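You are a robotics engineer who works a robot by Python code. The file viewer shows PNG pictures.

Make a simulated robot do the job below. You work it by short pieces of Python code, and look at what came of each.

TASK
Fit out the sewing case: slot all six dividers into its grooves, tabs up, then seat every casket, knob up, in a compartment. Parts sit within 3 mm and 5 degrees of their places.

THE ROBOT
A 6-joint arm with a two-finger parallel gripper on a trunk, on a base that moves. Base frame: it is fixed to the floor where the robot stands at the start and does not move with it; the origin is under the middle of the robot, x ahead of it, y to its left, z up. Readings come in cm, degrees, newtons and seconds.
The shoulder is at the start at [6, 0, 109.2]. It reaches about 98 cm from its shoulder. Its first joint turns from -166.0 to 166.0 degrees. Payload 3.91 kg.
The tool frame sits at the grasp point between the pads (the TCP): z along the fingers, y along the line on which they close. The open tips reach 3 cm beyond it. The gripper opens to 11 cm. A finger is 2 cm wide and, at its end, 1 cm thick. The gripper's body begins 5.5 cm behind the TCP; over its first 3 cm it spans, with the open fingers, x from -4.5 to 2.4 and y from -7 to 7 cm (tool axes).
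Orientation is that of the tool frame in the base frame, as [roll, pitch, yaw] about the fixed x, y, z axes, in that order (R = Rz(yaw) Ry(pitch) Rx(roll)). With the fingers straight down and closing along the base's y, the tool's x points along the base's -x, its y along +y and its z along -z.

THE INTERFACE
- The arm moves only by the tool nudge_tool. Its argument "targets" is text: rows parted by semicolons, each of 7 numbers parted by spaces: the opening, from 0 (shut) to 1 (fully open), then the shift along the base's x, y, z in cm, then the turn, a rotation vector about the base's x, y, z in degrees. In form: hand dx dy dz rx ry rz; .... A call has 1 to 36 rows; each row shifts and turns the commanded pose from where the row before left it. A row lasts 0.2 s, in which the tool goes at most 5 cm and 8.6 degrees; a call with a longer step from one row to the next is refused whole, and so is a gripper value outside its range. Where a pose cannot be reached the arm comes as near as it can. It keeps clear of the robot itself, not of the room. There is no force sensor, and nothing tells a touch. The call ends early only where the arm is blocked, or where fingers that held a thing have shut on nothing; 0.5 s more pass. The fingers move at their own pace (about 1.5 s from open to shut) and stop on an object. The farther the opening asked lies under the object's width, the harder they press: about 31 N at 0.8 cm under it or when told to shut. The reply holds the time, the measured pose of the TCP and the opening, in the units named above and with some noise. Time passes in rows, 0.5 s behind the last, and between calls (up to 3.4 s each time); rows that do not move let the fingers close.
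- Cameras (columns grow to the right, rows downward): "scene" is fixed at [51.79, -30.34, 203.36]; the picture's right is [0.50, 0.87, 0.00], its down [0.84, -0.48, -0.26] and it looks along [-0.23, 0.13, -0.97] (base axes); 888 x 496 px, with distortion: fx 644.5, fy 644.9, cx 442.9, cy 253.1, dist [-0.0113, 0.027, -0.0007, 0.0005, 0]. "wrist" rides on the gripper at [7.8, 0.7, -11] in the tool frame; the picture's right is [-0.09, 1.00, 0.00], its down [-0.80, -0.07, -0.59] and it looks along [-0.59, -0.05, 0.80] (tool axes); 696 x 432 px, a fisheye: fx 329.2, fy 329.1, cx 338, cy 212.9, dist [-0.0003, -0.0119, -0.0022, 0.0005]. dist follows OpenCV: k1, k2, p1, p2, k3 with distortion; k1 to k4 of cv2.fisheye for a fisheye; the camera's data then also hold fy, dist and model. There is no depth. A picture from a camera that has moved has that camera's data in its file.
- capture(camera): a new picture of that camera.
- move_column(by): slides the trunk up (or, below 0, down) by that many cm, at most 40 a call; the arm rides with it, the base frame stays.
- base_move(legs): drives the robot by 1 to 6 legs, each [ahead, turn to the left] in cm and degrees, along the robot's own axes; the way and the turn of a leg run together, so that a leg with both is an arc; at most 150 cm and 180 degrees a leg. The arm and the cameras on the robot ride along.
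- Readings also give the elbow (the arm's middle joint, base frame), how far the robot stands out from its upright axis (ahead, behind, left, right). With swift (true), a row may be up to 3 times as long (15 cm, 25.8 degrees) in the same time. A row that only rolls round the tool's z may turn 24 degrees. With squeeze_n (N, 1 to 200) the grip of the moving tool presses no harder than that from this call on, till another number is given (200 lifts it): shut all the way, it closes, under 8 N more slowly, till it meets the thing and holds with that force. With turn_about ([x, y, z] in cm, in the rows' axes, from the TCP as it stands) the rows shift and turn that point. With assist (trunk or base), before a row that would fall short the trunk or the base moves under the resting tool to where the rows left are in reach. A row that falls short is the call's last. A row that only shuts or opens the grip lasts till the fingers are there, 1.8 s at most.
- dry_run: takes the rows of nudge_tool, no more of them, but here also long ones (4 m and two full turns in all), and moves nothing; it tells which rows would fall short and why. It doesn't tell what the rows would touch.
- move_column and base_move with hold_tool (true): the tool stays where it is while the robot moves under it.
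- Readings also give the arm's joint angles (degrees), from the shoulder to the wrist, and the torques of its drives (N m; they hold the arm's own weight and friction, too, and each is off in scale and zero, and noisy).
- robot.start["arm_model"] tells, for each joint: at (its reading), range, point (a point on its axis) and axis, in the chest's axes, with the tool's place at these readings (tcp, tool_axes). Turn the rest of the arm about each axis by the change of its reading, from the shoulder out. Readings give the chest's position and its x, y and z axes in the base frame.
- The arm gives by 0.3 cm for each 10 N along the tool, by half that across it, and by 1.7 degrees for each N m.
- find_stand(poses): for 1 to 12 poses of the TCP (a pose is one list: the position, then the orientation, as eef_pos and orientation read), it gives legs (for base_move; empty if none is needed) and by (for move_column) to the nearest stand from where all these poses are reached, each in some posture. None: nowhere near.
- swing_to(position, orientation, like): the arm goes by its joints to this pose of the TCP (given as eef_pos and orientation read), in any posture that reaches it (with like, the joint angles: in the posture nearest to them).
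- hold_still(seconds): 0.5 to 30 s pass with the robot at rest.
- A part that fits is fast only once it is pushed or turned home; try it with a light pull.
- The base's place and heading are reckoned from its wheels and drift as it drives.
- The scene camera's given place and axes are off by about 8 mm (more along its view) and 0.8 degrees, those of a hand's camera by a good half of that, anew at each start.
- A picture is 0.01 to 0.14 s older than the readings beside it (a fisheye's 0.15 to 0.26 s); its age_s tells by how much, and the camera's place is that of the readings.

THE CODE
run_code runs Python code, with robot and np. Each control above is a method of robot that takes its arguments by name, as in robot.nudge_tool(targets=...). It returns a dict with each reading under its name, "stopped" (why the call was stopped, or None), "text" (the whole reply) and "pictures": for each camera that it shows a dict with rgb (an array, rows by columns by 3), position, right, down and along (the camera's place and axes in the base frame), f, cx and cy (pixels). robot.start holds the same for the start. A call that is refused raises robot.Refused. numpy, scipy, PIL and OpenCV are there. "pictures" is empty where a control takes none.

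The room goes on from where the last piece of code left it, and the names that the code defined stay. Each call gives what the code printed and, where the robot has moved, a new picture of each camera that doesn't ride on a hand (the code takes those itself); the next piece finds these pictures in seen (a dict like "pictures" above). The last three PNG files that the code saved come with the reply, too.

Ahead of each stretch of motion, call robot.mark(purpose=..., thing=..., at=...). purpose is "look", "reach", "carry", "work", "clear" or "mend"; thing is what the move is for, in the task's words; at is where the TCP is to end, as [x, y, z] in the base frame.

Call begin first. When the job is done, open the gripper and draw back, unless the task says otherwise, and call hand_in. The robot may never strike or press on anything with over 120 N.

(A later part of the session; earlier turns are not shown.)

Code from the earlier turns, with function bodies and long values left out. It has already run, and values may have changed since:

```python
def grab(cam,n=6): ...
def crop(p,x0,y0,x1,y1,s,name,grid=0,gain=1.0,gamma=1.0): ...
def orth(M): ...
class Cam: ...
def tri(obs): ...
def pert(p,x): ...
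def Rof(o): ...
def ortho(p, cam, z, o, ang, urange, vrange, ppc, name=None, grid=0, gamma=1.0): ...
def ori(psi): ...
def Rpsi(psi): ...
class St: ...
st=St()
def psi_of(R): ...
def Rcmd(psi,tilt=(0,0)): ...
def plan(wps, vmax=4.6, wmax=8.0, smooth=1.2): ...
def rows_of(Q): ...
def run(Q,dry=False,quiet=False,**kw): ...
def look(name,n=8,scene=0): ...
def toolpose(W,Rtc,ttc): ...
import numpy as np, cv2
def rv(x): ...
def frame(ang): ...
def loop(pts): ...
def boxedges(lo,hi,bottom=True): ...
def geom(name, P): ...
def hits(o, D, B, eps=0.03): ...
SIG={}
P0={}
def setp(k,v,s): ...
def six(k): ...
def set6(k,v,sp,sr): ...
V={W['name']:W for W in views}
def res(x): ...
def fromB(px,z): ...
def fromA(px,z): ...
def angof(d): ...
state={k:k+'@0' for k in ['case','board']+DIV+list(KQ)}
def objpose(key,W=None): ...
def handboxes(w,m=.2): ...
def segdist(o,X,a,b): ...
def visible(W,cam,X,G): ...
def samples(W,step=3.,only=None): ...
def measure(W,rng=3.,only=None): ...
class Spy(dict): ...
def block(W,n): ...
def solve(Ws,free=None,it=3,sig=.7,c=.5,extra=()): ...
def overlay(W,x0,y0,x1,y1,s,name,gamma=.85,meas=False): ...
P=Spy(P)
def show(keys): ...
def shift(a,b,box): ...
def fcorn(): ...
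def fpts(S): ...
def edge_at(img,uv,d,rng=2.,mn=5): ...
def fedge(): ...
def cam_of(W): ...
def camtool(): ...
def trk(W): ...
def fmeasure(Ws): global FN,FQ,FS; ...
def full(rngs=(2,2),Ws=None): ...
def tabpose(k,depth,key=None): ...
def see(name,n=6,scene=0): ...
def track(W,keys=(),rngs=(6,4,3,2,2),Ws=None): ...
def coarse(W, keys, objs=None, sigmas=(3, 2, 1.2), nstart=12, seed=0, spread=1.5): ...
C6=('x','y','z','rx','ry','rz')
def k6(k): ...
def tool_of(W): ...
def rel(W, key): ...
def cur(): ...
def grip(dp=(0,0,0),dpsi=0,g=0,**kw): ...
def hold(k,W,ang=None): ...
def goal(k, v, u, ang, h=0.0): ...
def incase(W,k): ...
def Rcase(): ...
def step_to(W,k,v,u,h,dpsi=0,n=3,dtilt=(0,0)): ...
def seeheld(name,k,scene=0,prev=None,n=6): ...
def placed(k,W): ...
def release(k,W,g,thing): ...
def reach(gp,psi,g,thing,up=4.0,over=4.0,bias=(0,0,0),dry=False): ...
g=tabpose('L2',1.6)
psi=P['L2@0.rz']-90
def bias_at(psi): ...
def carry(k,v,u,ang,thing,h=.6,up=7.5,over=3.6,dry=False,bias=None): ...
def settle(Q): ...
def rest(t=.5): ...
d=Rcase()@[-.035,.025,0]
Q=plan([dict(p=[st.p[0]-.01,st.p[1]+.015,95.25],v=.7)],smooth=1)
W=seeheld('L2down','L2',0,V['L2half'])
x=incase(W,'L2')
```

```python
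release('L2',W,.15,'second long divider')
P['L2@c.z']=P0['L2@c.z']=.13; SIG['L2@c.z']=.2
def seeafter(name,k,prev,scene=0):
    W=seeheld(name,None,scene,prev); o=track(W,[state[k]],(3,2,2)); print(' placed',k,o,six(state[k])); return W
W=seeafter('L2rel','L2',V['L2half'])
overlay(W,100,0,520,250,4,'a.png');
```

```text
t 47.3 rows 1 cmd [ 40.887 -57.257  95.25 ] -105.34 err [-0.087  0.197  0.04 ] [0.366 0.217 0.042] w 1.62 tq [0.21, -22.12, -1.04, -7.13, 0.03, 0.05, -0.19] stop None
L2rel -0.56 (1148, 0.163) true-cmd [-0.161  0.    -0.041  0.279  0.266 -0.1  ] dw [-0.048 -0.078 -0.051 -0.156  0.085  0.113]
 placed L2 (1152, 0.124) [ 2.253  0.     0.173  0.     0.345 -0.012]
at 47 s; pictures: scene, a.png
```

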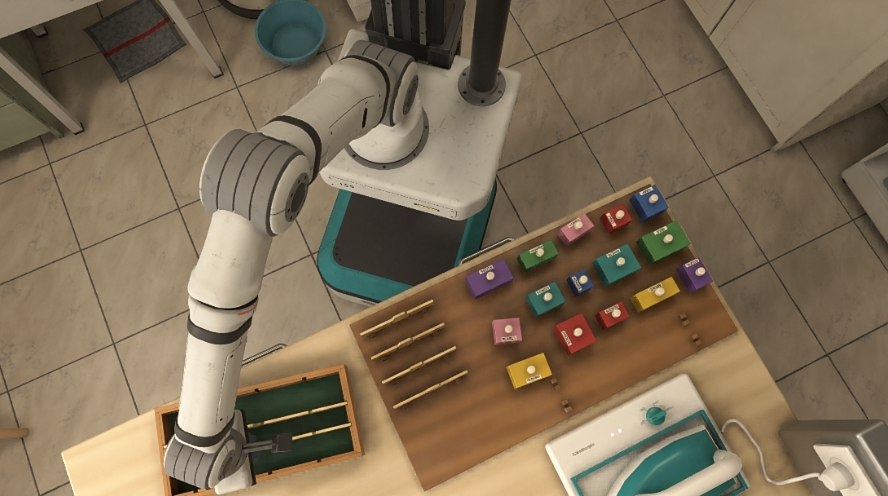

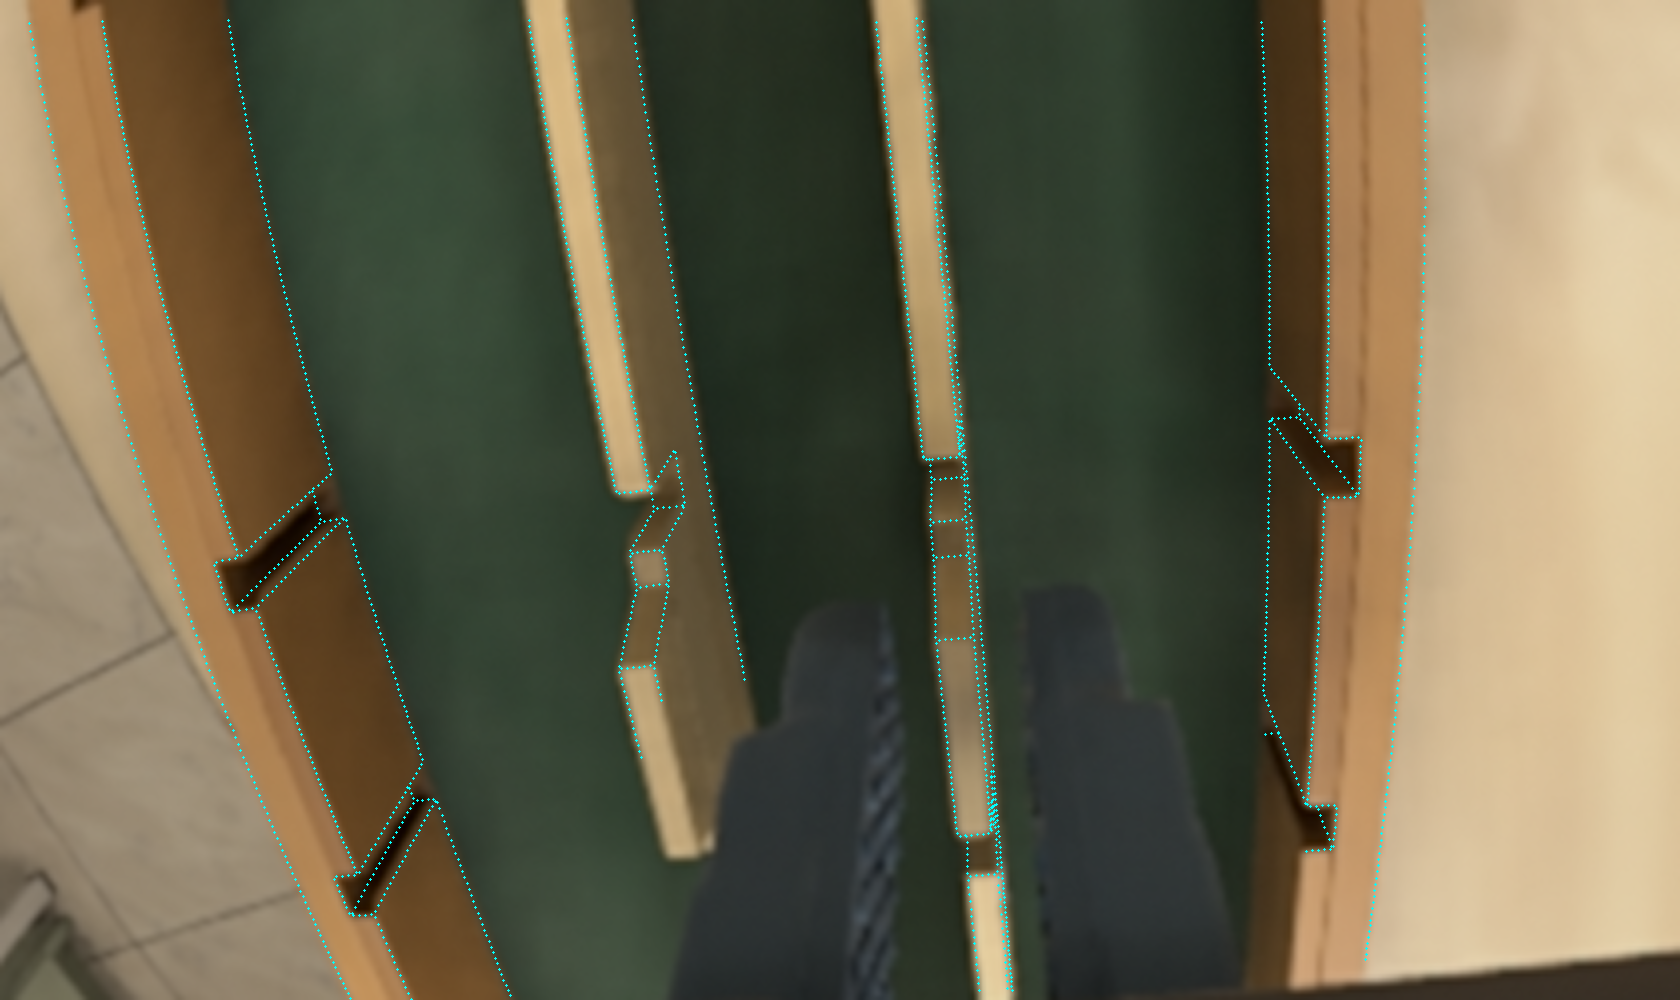

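```python
def reach(gp,psi,g,thing,up=4.5,over=4.5,bias=None,dry=False):
    p0=st.p.copy(); gp=gp-(bias_at(psi) if bias is None else np.array(bias))
    Q=settle(plan([dict(p=p0+[0,0,up],v=2.2),dict(p=gp+[0,0,over],psi=psi,g=g,tilt=(0,0)),dict(p=gp+[0,0,.5],v=1.8),dict(p=gp,v=.6)],smooth=1))
    t=run(Q,dry=True); assert t=='every row is in reach',t
    if dry: return Q
    robot.mark(purpose='reach',thing=thing,at=gp.round(2).tolist()); return run(Q)
g=tabpose('S2',1.5); psi=P['S2@0.rz']+90-360; print(g,psi)
reach(g,psi,.17,'first short divider')
W=seeheld('S2pre',None,6); print(rel(W,'S2@0'))
V['S2pre_s']=W['scene']
for k in ['L2over','L2rim2','L2down','L1half','L1rim','L2rim3']: V.pop(k)
print(full((2.5,2)),rel(W,'S2@0'),trk(W)); show([k for k in P if '.' not in k and SIG[k]>0]); print(six('L1@c'),six('L2@c'))
overlay(W,60,0,600,270,3.2,'a.png'); overlay(W['scene'],140,350,380,496,7,'b.png');
```

```text
[ 37.574 -27.024  94.588] -93.14128778304371
t 50.4 rows 15 cmd [ 37.718 -27.049  94.548] -93.14 err [-0.068  0.139 -0.088] [ 0.105  0.094 -0.159] w 1.94 tq [0.21, -13.84, -1.05, -4.85, 0.03, -0.08, -0.2] stop None
S2pre -0.543 (1198, 0.171) true-cmd [-0.14   0.039  0.063  0.207  0.117 -0.192] dw [-0.001  0.038  0.126  0.07  -0.056  0.169]
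[ -0.465   0.009  -5.643   0.2     0.157 -89.808]
(31701, 0.127) [ -0.457   0.004  -5.677   0.161   0.042 -89.785] [-0.147  0.037  0.056  0.172  0.204 -0.236]
zb 88.929±0.048  Hk 3.417±0.021  kr 0.700±0.001  kh 1.800±0.001  th 0.396±0.002  Hd 2.845±0.022  Ht 1.291±0.008  sw 0.744±0.010  gw 0.718±0.008  gd 0.409±0.005  tw 1.078±0.003  Hc 2.984±0.022  Ho 4.499±0.061  Lto 0.001±0.007  Sto 0.000±0.030  Ltab 2.570±0.011  Stab 1.994±0.014  LL 15.148±0.019  SL 6.899±0.014  Lu 14.801±0.020  Lv 6.547±0.008  u0 -11.018±0.028  u1 -4.014±0.015  u2 0.964±0.014  u3 8.963±0.024  v0 -1.255±0.042  v1 2.256±0.037  bb 31.024±0.039  ba 15.530±0.019  fa 0.958±0.006  fo 0.084±0.004  bt 0.600±0.200  tt 0.394±0.008  bw 0.421±0.038  bs 0.064±0.028
[-1.211 -0.009  0.123  0.    -0.291  0.022] [2.254 0.008 0.16  0.    0.293 0.008]
at 50 s; pictures: scene, a.png, b.png
```

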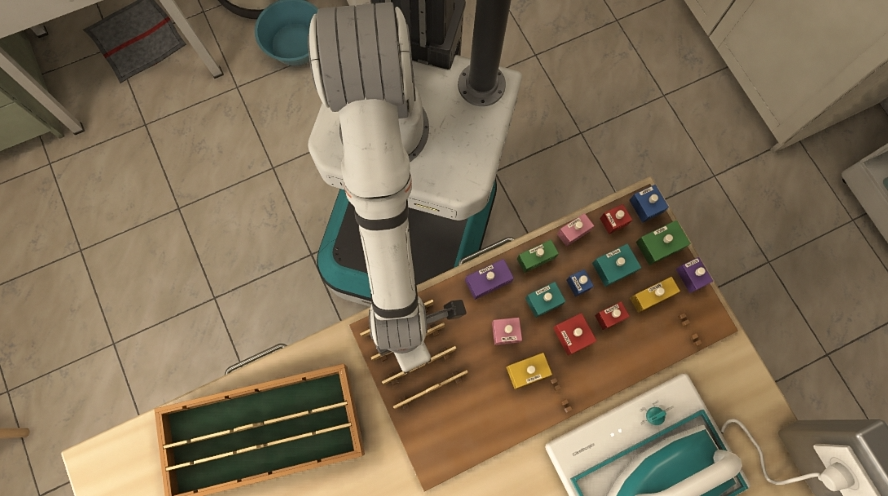

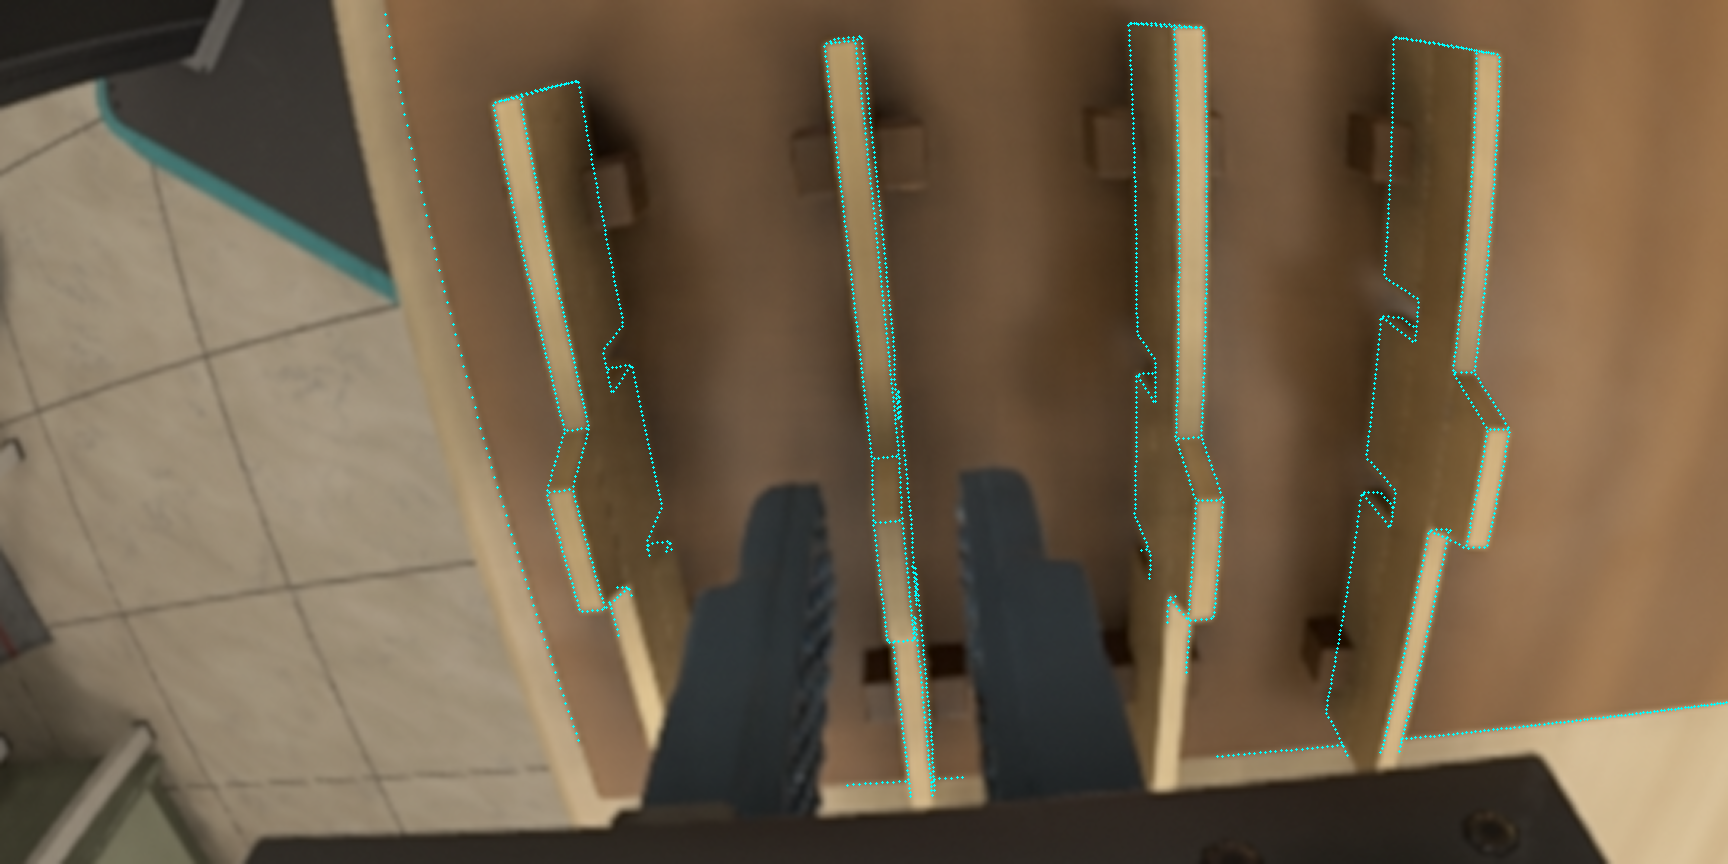

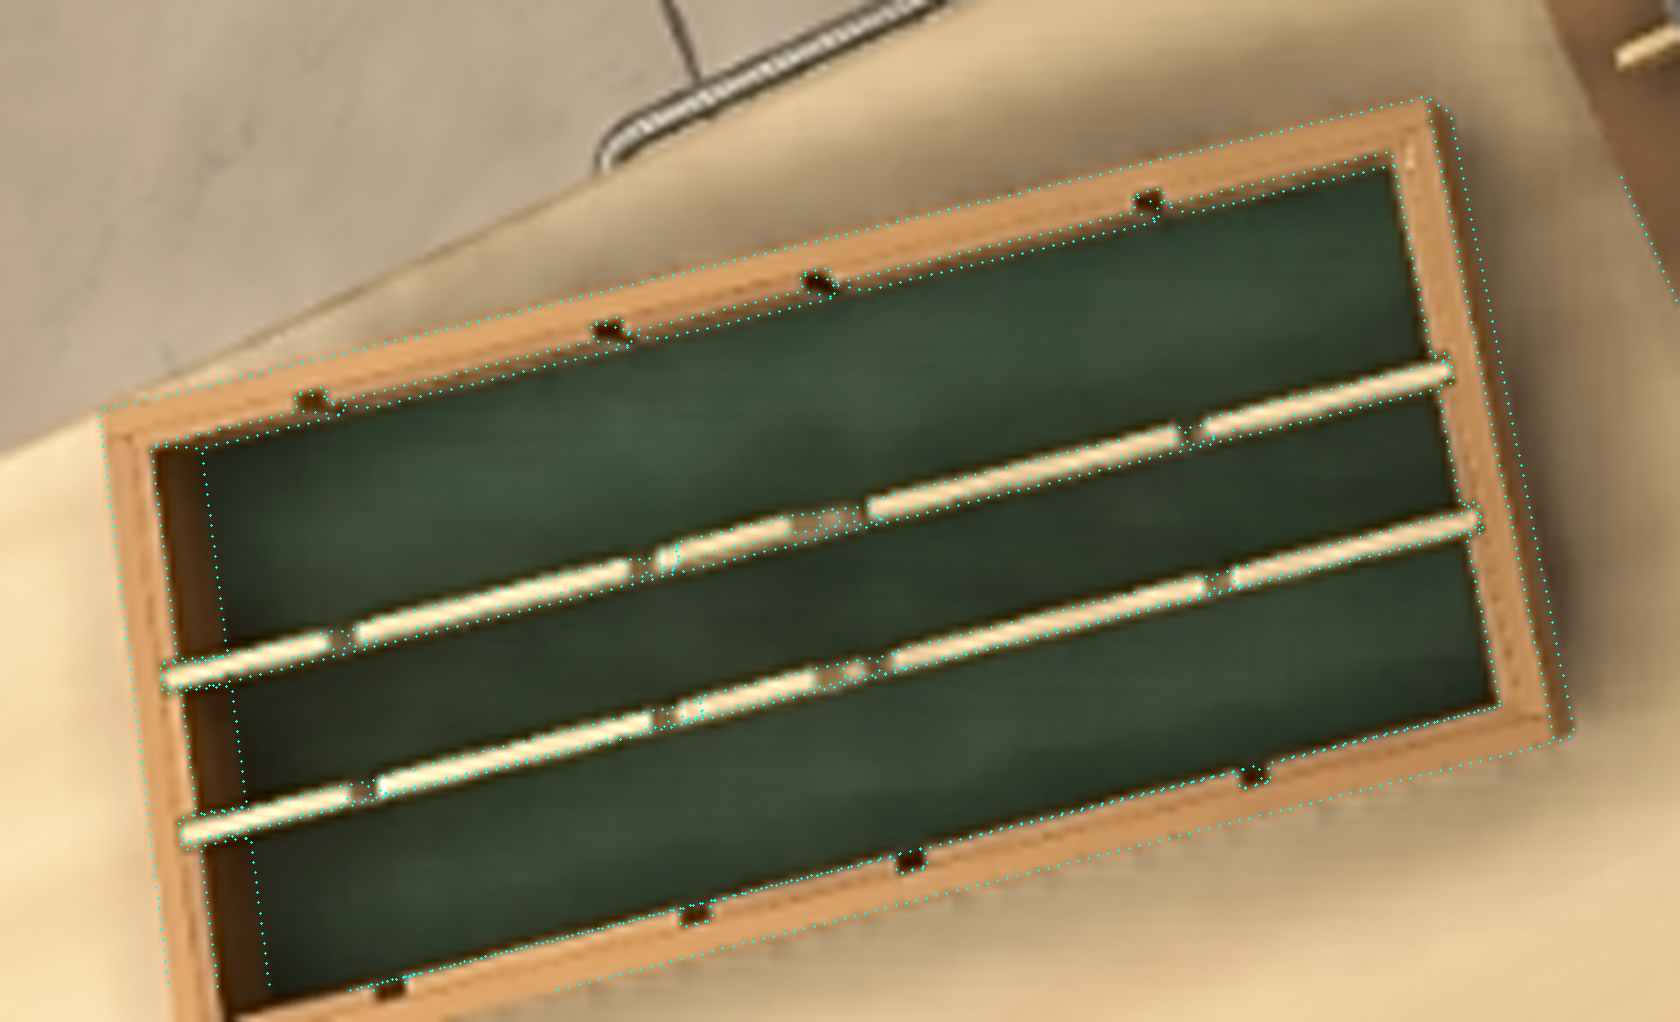

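```python
def carry(k,v,u,ang,thing,h=.6,up=7.5,over=3.0,dry=False,bias=None,ns=2):
    g,psi=goal(k,v,u,ang,P['Hc']+h); p0=st.p.copy()
    if thing[1] is not None: psi+=360*np.round((thing[1]-psi)/360)
    g=g-(bias_at(psi) if bias is None else bias)
    Q=plan([dict(p=p0+[0,0,1.8],v=1.2),dict(p=p0+[0,0,up],v=3),dict(p=g+[0,0,over],psi=psi),dict(p=g+[0,0,.4],v=1.6),dict(p=g,v=.45)],smooth=1)
    for i in range(ns): Q=settle(Q)
    t=run(Q,dry=True); assert t=='every row is in reach',t
    if dry: return Q
    robot.mark(purpose='carry',thing=thing[0],at=(g-[0,0,P['Hc']+h]).round(2).tolist()); return run(Q)
def takediv(k):
    W=V[k+'pre']; x=rel(W,state[k]); dp=frame(st.psi)@[0,x[1],0] if abs(x[1])>.05 else np.zeros(3)
    grip(dp); assert .2<st.last['width']<.5
    W=seeheld(k+'grip',None,0,W); print(rel(W,state[k]))
    key=hold(k,W); W['state']=dict(state); print(track(W,[key],(2,2)),six(key))
takediv('S2')
carry('S2',0,P['u0'],-90,('first short divider',-15),h=.6,up=7,over=3)
W=seeheld('S2over','S2',0); print(incase(W,'S2'),six('S2@h'),P['u0'])
overlay(W,120,0,640,260,3.4,'a.png');
```

```text
t 51.2 rows 1 cmd [ 37.718 -27.049  94.548] -93.14 err [-0.058  0.129 -0.108] [0.105 0.095 0.241] w 0.31 tq [-0.15, -13.79, -1.0, -5.08, -0.03, -0.02, -0.16] stop None
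S2grip -0.534 (1254, 0.119) true-cmd [-0.143  0.001 -0.08   0.183  0.221  0.263] dw [-0.028  0.033 -0.013  0.014  0.002  0.161]
[ -0.492   0.003  -5.541   0.17    0.06  -90.283]
(1255, 0.115) [ -0.493   0.017  -5.542   0.193  -0.04  -90.074]
t 55.4 rows 20 cmd [ 36.553 -65.928  98.838] -15.41 err [-0.143  0.078  0.042] [-0.219 -0.043  0.011] w 0.31 tq [-0.2, -23.84, -0.84, -7.81, -0.07, 0.02, -0.14] stop None
S2over -0.593 (2284, 0.194) true-cmd [-0.171 -0.016  0.08  -0.298 -0.222 -0.08 ] dw [-0.088 -0.052  0.034 -0.013 -0.139  0.036]
[ -0.141 -11.098   3.622   0.494  -0.214 -90.072] [ -0.494  -0.005  -5.541   0.2     0.013 -90.066] -11.017590454617023
at 55 s; pictures: scene, a.png
```

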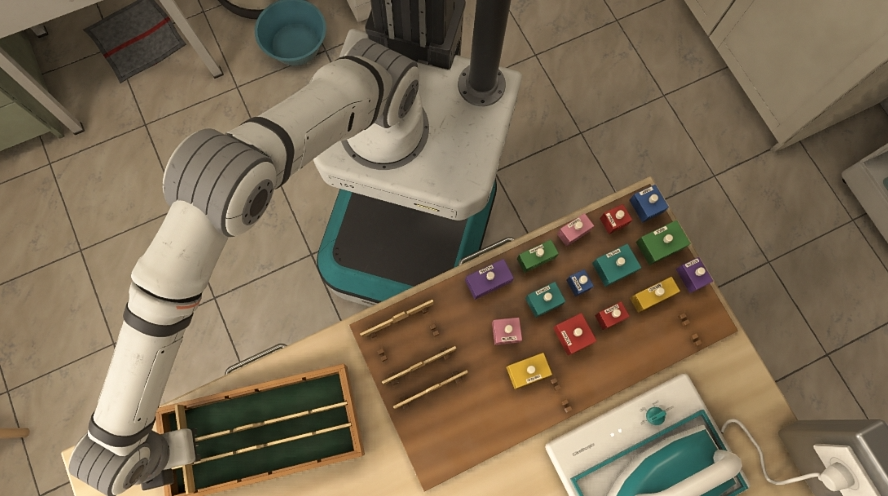

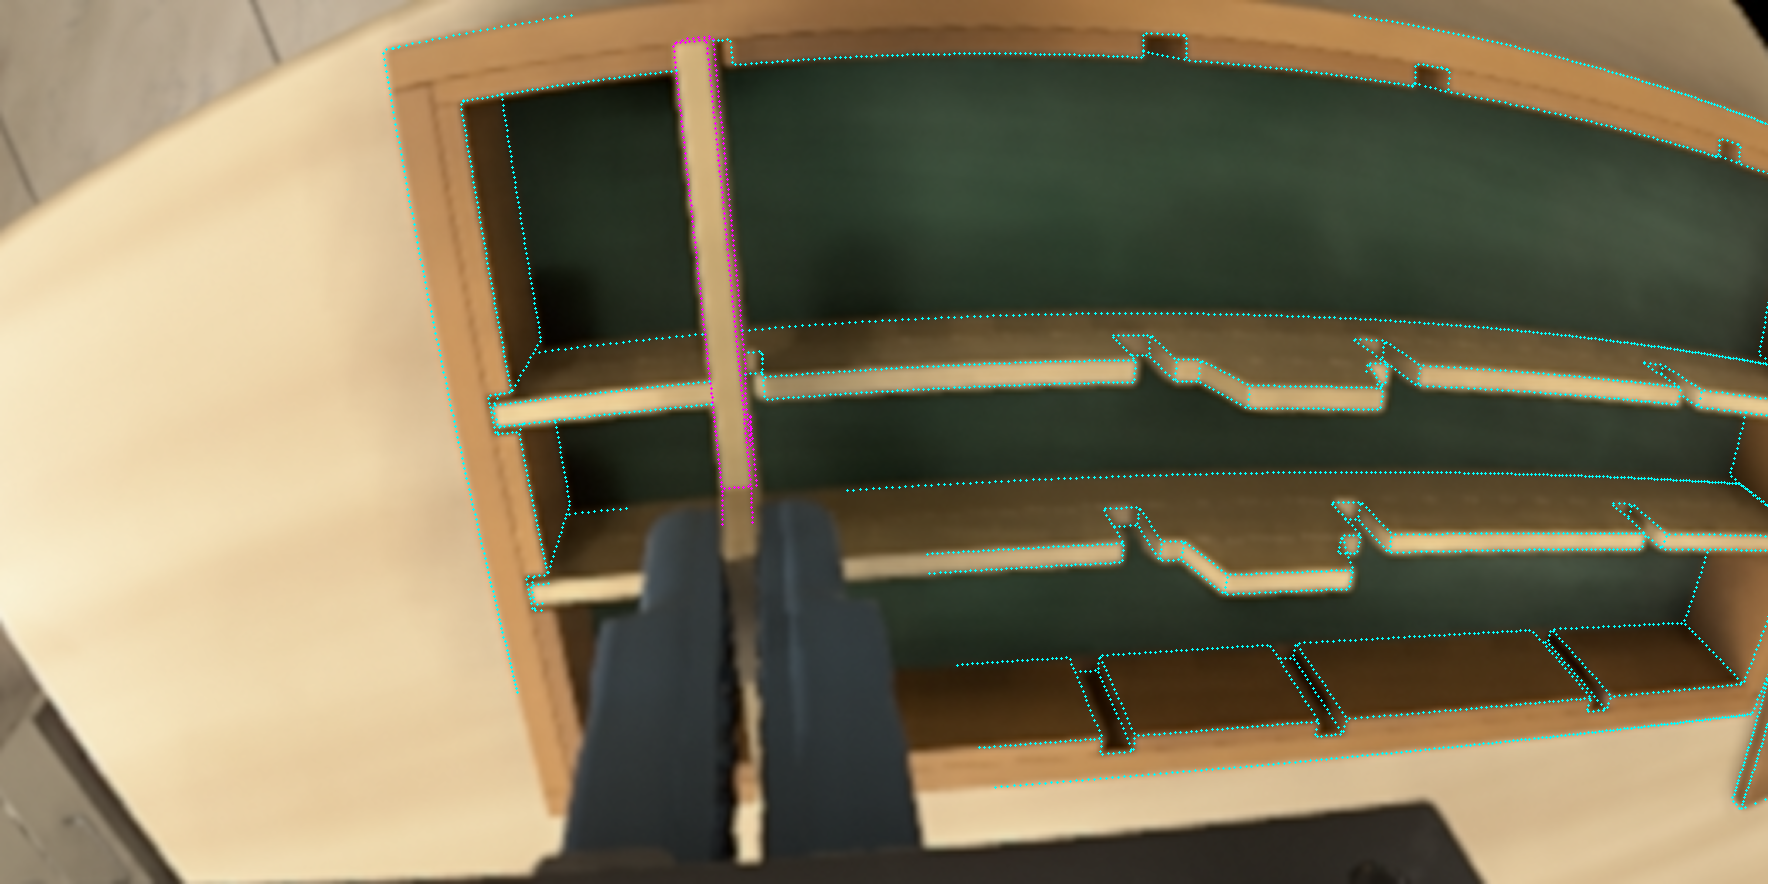

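```python
W=V['S2over']; print(full((2,2)),incase(W,'S2'),six('S2@h'),trk(W)); show(['v0','v1','u0','u1','u2','u3','Lu','Lv','SL','LL','gd','gw','Hd','Hc']); print(six('L1@c'),six('L2@c'))
def torim(W,k,v,u,h=.25,dpsi=0):
    x=incase(W,k); d=Rcase()@[v-x[0],u-x[1],P['Hc']+h-x[2]]; a=cur(); a[:2]+=d[:2]; a[2]+=d[2]*.5; a[3]+=dpsi; b=a.copy(); b[2]+=d[2]*.5
    return run(np.array([a,b,b,b]))
torim(W,'S2',0,P['u0'],.3)
W=seeheld('S2rim','S2',0,W); print(incase(W,'S2'),six('S2@h'))
overlay(W,260,0,420,200,6,'a.png');
```

```text
(35230, 0.126) [ -0.145 -11.081   3.619   0.465  -0.264 -90.115] [ -0.503   0.004  -5.545   0.252  -0.019 -90.088] [-0.148 -0.003  0.088 -0.293 -0.14  -0.092]
v0 -1.247±0.028  v1 2.255±0.036  u0 -10.994±0.021  u1 -4.009±0.011  u2 0.970±0.010  u3 8.958±0.019  Lu 14.799±0.018  Lv 6.547±0.008  SL 6.894±0.012  LL 15.147±0.019  gd 0.409±0.004  gw 0.722±0.008  Hd 2.890±0.018  Hc 2.986±0.021
[-1.218 -0.003  0.098  0.    -0.08   0.003] [ 2.251 -0.     0.108  0.     0.31   0.005]
t 56.3 rows 4 cmd [ 36.716 -65.882  98.505] -15.41 err [-0.006  0.062  0.035] [-0.219 -0.043  0.011] w 0.31 tq [-0.2, -24.29, -1.04, -7.72, -0.09, -0.03, -0.13] stop None
S2rim -0.594 (2308, 0.15) true-cmd [-0.055  0.065  0.048 -0.257 -0.123 -0.101] dw [-0.064 -0.015  0.031 -0.03  -0.117  0.027]
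[  0.071 -10.908   3.247   0.418  -0.204 -90.078] [ -0.5    -0.003  -5.544   0.23    0.012 -90.043]
at 56 s; pictures: scene, a.png
```

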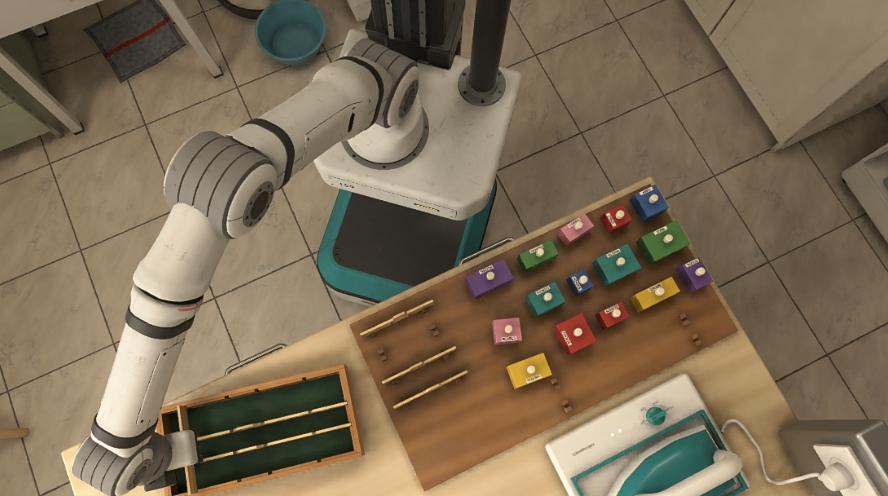

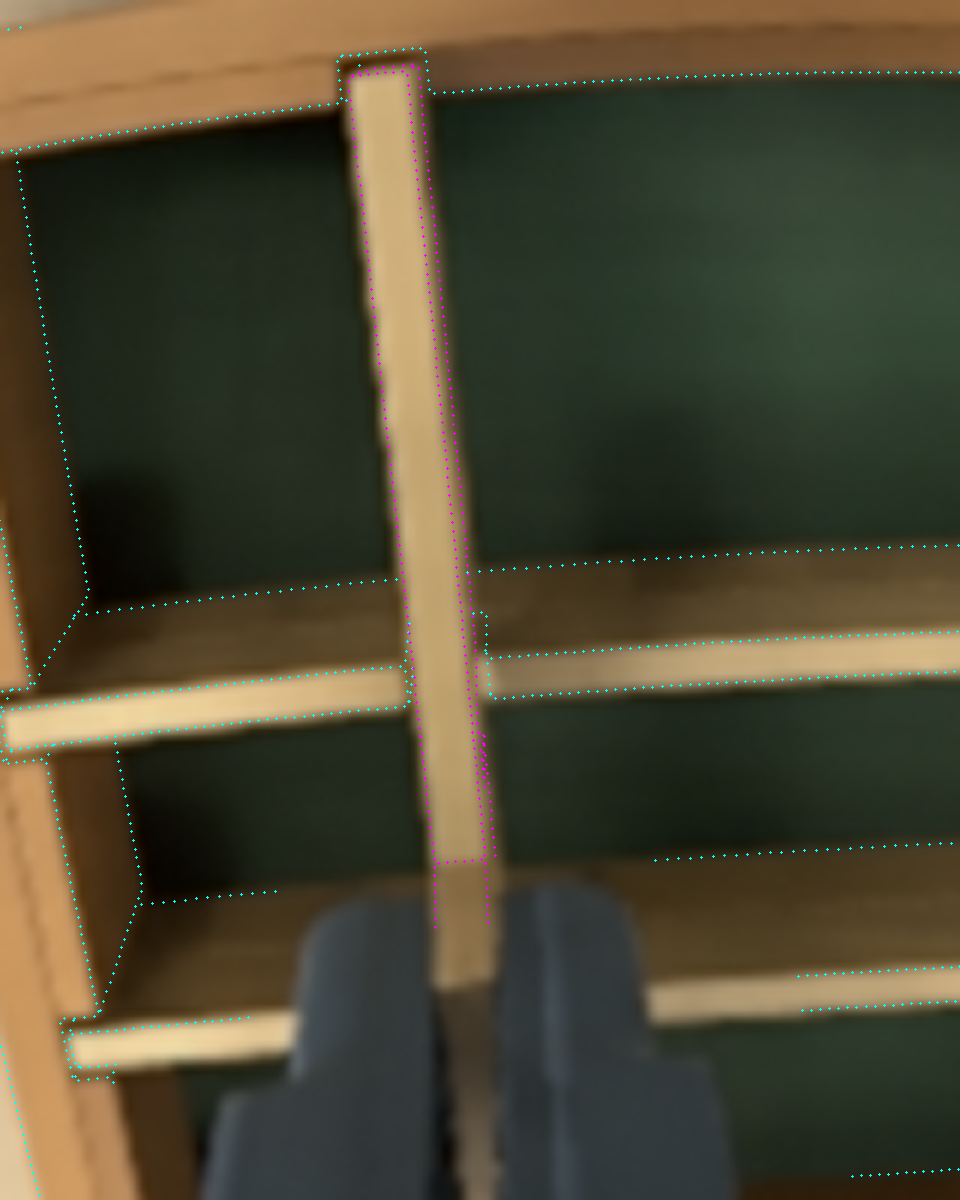

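```python
def slide(W,k,v,u,gain=.7,depth=1.0,nl=3):
    x=incase(W,k); d=Rcase()@[v-x[0],u-x[1],0]*gain; gap=x[2]-.1-P['Hc']; a=cur(); Q=[]
    for i in range(1,nl+1): q=a.copy(); q[:3]+=(d+[0,0,-(gap-.06)])*i/nl; Q.append(q)
    for f in (.15,.5,.85,1,1): q=Q[nl-1].copy(); q[2]-=(depth+.06)*f; Q.append(q)
    return run(np.array(Q))
slide(V['S2rim'],'S2',0,P['u0'])
for c,s_ in zip(C6,[.05,.03,.05,1,.2,.15]): SIG['S2@h.'+c]=s_
W=seeheld('S2half','S2',0,V['S2rim']); print(incase(W,'S2'),six('S2@h'))
overlay(W,260,0,420,200,6,'a.png');
```

```text
t 58.2 rows 8 cmd [ 36.651 -65.927  97.344] -15.41 err [-0.011  0.177  0.086] [-0.219 -0.043  0.011] w 0.31 tq [-0.41, -23.89, -0.96, -7.69, -0.15, 0.03, -0.13] stop None
S2half -0.6 (2260, 0.17) true-cmd [-0.131  0.073  0.072 -0.319 -0.152 -0.092] dw [-0.034 -0.032  0.026 -0.16  -0.139  0.058]
[ -0.045 -10.985   2.112   0.58   -0.257 -90.049] [ -0.497  -0.002  -5.542   0.349   0.01  -90.022]
at 58 s; pictures: scene, a.png
```

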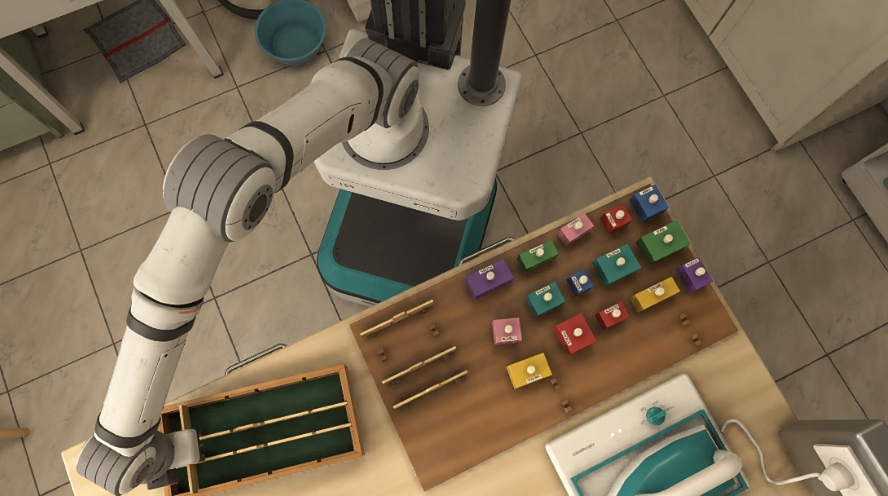

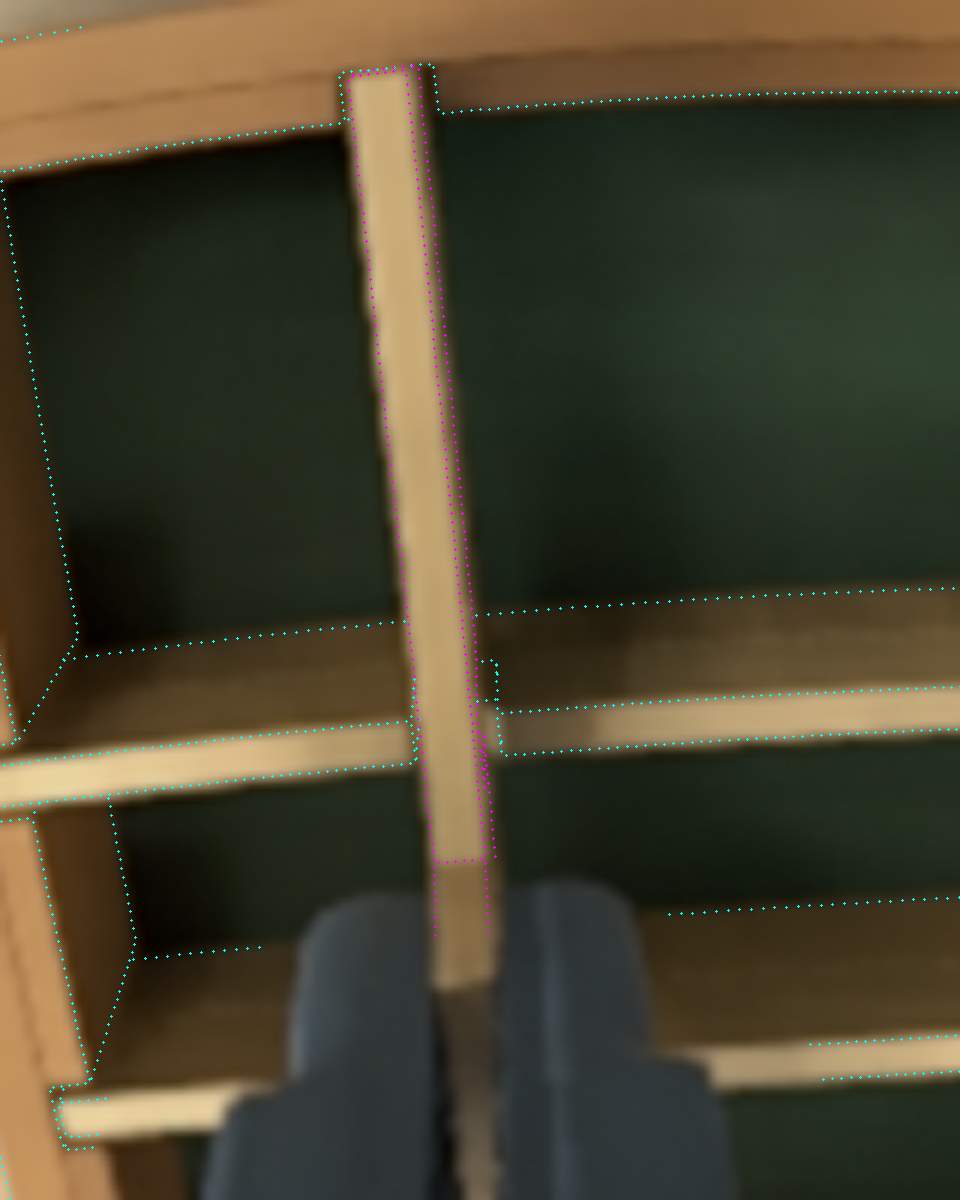

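```python
def seat(W,k,v,u,h0,gain=.7):
    x=incase(W,k); d=Rcase()@[v-x[0],u-x[1],0]*gain; tq=st.last['joint torques'][1]
    r=run(settle(plan([dict(p=st.p+d+[0,0,h0-x[2]],v=.8)],smooth=.8))); print(' shoulder torque change %.2f'%(r['joint torques'][1]-tq))
seat(V['S2half'],'S2',0,P['u0'],.04)
W=seeheld('S2down','S2',0,V['S2half']); x=incase(W,'S2'); print(x,six('S2@h'))
assert x[2]<.25 and abs(x[3])<1
release('S2',W,.15,'first short divider')
W=seeafter('S2rel','S2',W)
overlay(W,120,0,640,260,3.4,'a.png');
```

```text
t 59.5 rows 6 cmd [ 36.68  -65.942  95.273] -15.41 err [-0.02   0.242  0.217] [-0.289  0.08   0.011] w 0.31 tq [-1.28, -20.49, -0.9, -5.75, 0.27, 0.07, -0.12] stop None
 shoulder torque change 3.40
S2down -0.606 (2240, 0.242) true-cmd [-0.116  0.096  0.233 -0.463  0.145 -0.105] dw [ 0.026 -0.051  0.014 -0.082  0.017  0.046]
[ -0.027 -10.988   0.206   0.368  -0.474 -90.101] [ -0.494  -0.005  -5.54    0.383   0.011 -90.062]
t 60.2 rows 1 cmd [ 36.68  -65.942  95.273] -15.41 err [-0.05   0.262 -0.063] [-0.263  0.176  0.011] w 1.74 tq [0.17, -24.72, -0.97, -7.03, -0.02, -0.13, -0.19] stop None
S2rel -0.633 (2214, 0.256) true-cmd [-0.056  0.064 -0.074 -0.46   0.255 -0.067] dw [-0.053 -0.007 -0.02  -0.189  0.07   0.067]
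 placed S2 (2211, 0.237) [ -0.037 -10.983   0.179   0.     -0.24  -90.031]
at 60 s; pictures: scene, a.png
```

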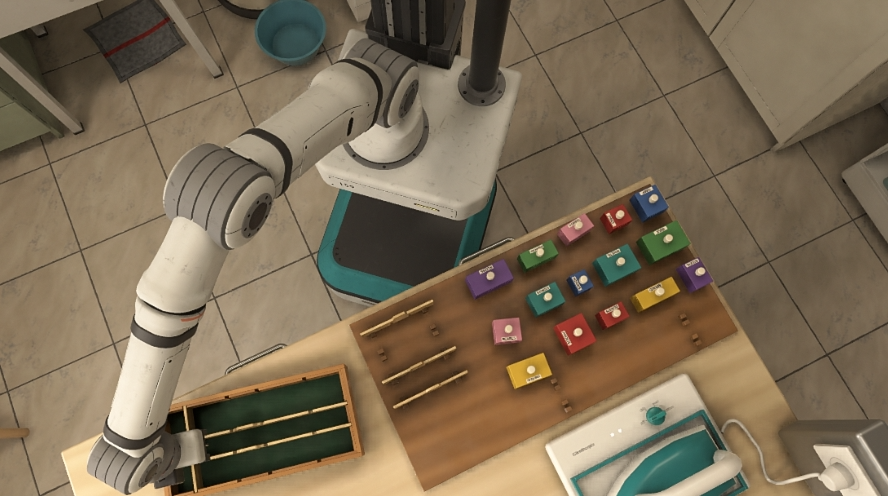

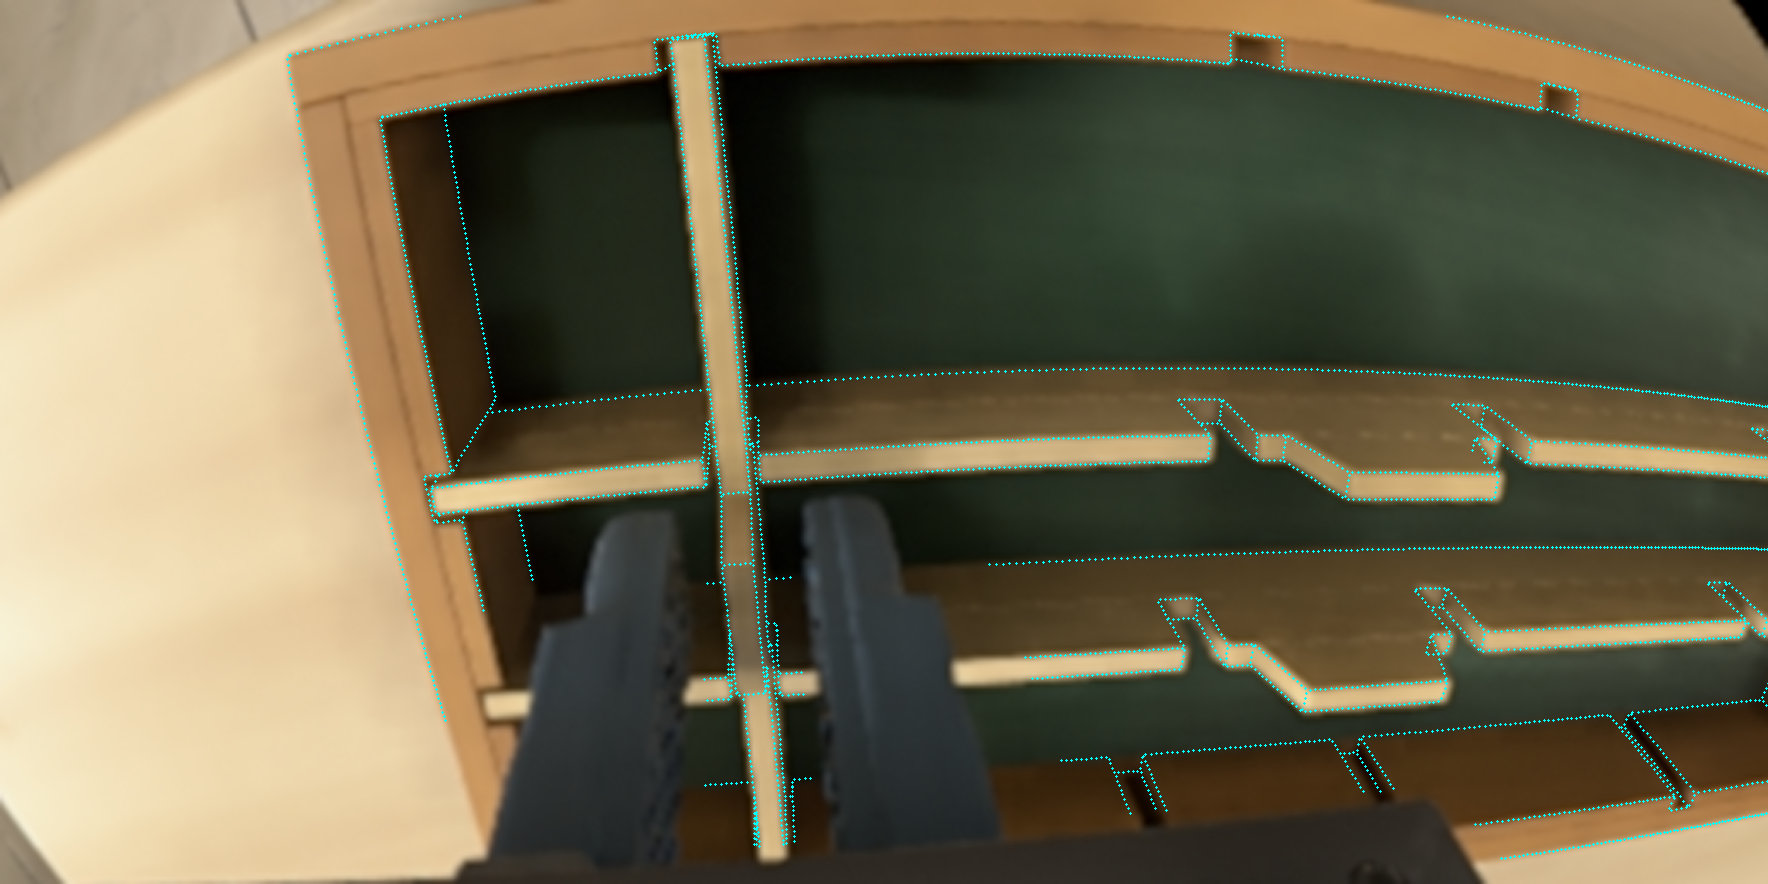

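```python
V.pop('S2down'); V.pop('S2half')
g=tabpose('S3',1.5); psi=P['S3@0.rz']+90-360
reach(g,psi,.17,'second short divider')
W=seeheld('S3pre',None,6); V['S3pre_s']=W['scene']
print(full((2.5,2)),rel(W,'S3@0')); show(['v0','v1','u0','u1','u2','u3','Lu','Lv','Hd','Hc','zb']); print(six('L1@c'),six('L2@c'),six('S2@c'),six('he'))
assert abs(rel(W,'S3@0')[1])<.3
takediv('S3')
carry('S3',0,P['u1'],-90,('second short divider',-15),h=.5,up=7,over=3,bias=np.array([-.15,-.04,.07]))
W=seeheld('S3over','S3',0); print(incase(W,'S3'),six('S3@h'),P['u1'])
overlay(W,120,0,640,260,3.4,'a.png');
```

```text
t 63.9 rows 18 cmd [ 42.207 -27.319  94.526] -93.18 err [-0.007  0.309  0.064] [-0.083  0.305  0.084] w 1.74 tq [-0.01, -15.94, -1.07, -5.38, 0.0, -0.04, -0.19] stop None
S3pre -0.535 (946, 0.114) true-cmd [-0.111  0.169  0.107 -0.078  0.372 -0.019] dw [ 0.079  0.028  0.022 -0.042  0.049 -0.049]
(43273, 0.126) [ -0.374  -0.001  -5.778  -0.094   0.111 -89.984]
v0 -1.253±0.025  v1 2.258±0.035  u0 -11.017±0.016  u1 -3.997±0.009  u2 0.982±0.008  u3 8.961±0.016  Lu 14.802±0.015  Lv 6.548±0.007  Hd 2.921±0.015  Hc 2.993±0.019  zb 88.850±0.040
[-1.227 -0.001  0.069  0.     0.033 -0.017] [ 2.251 -0.002  0.084  0.     0.266 -0.005] [ -0.032 -10.983   0.126   0.     -0.161 -90.023] [-0.158 -0.013 -0.303  0.037  0.009  0.317]
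t 64.7 rows 1 cmd [ 42.207 -27.319  94.526] -93.18 err [0.003 0.309 0.054] [-0.083  0.305  0.084] w 0.33 tq [-0.2, -15.53, -0.98, -5.35, -0.07, -0.08, -0.15] stop None
S3grip -0.521 (954, 0.132) true-cmd [-0.113  0.15  -0.027 -0.032  0.31   0.044] dw [ 0.064  0.02  -0.102  0.004 -0.003  0.008]
[ -0.381  -0.004  -5.649  -0.049   0.065 -90.035]
(956, 0.1) [ -0.378   0.008  -5.648  -0.057  -0.018 -90.033]
t 68.8 rows 20 cmd [ 38.479 -59.105  98.828] -15.44 err [-0.059  0.165 -0.048] [-0.096  0.026  0.341] w 0.33 tq [-0.14, -22.29, -1.03, -7.27, -0.07, 0.01, -0.13] stop None
S3over -0.612 (2882, 0.171) true-cmd [-0.067  0.058 -0.045 -0.2    0.274  0.287] dw [ 0.011  0.037 -0.155  0.067  0.087  0.106]
[  0.035  -3.923   3.381  -0.275  -0.249 -89.735] [ -0.376  -0.006  -5.646  -0.064   0.016 -90.055] -3.9968848034726308
at 69 s; pictures: scene, a.png
```

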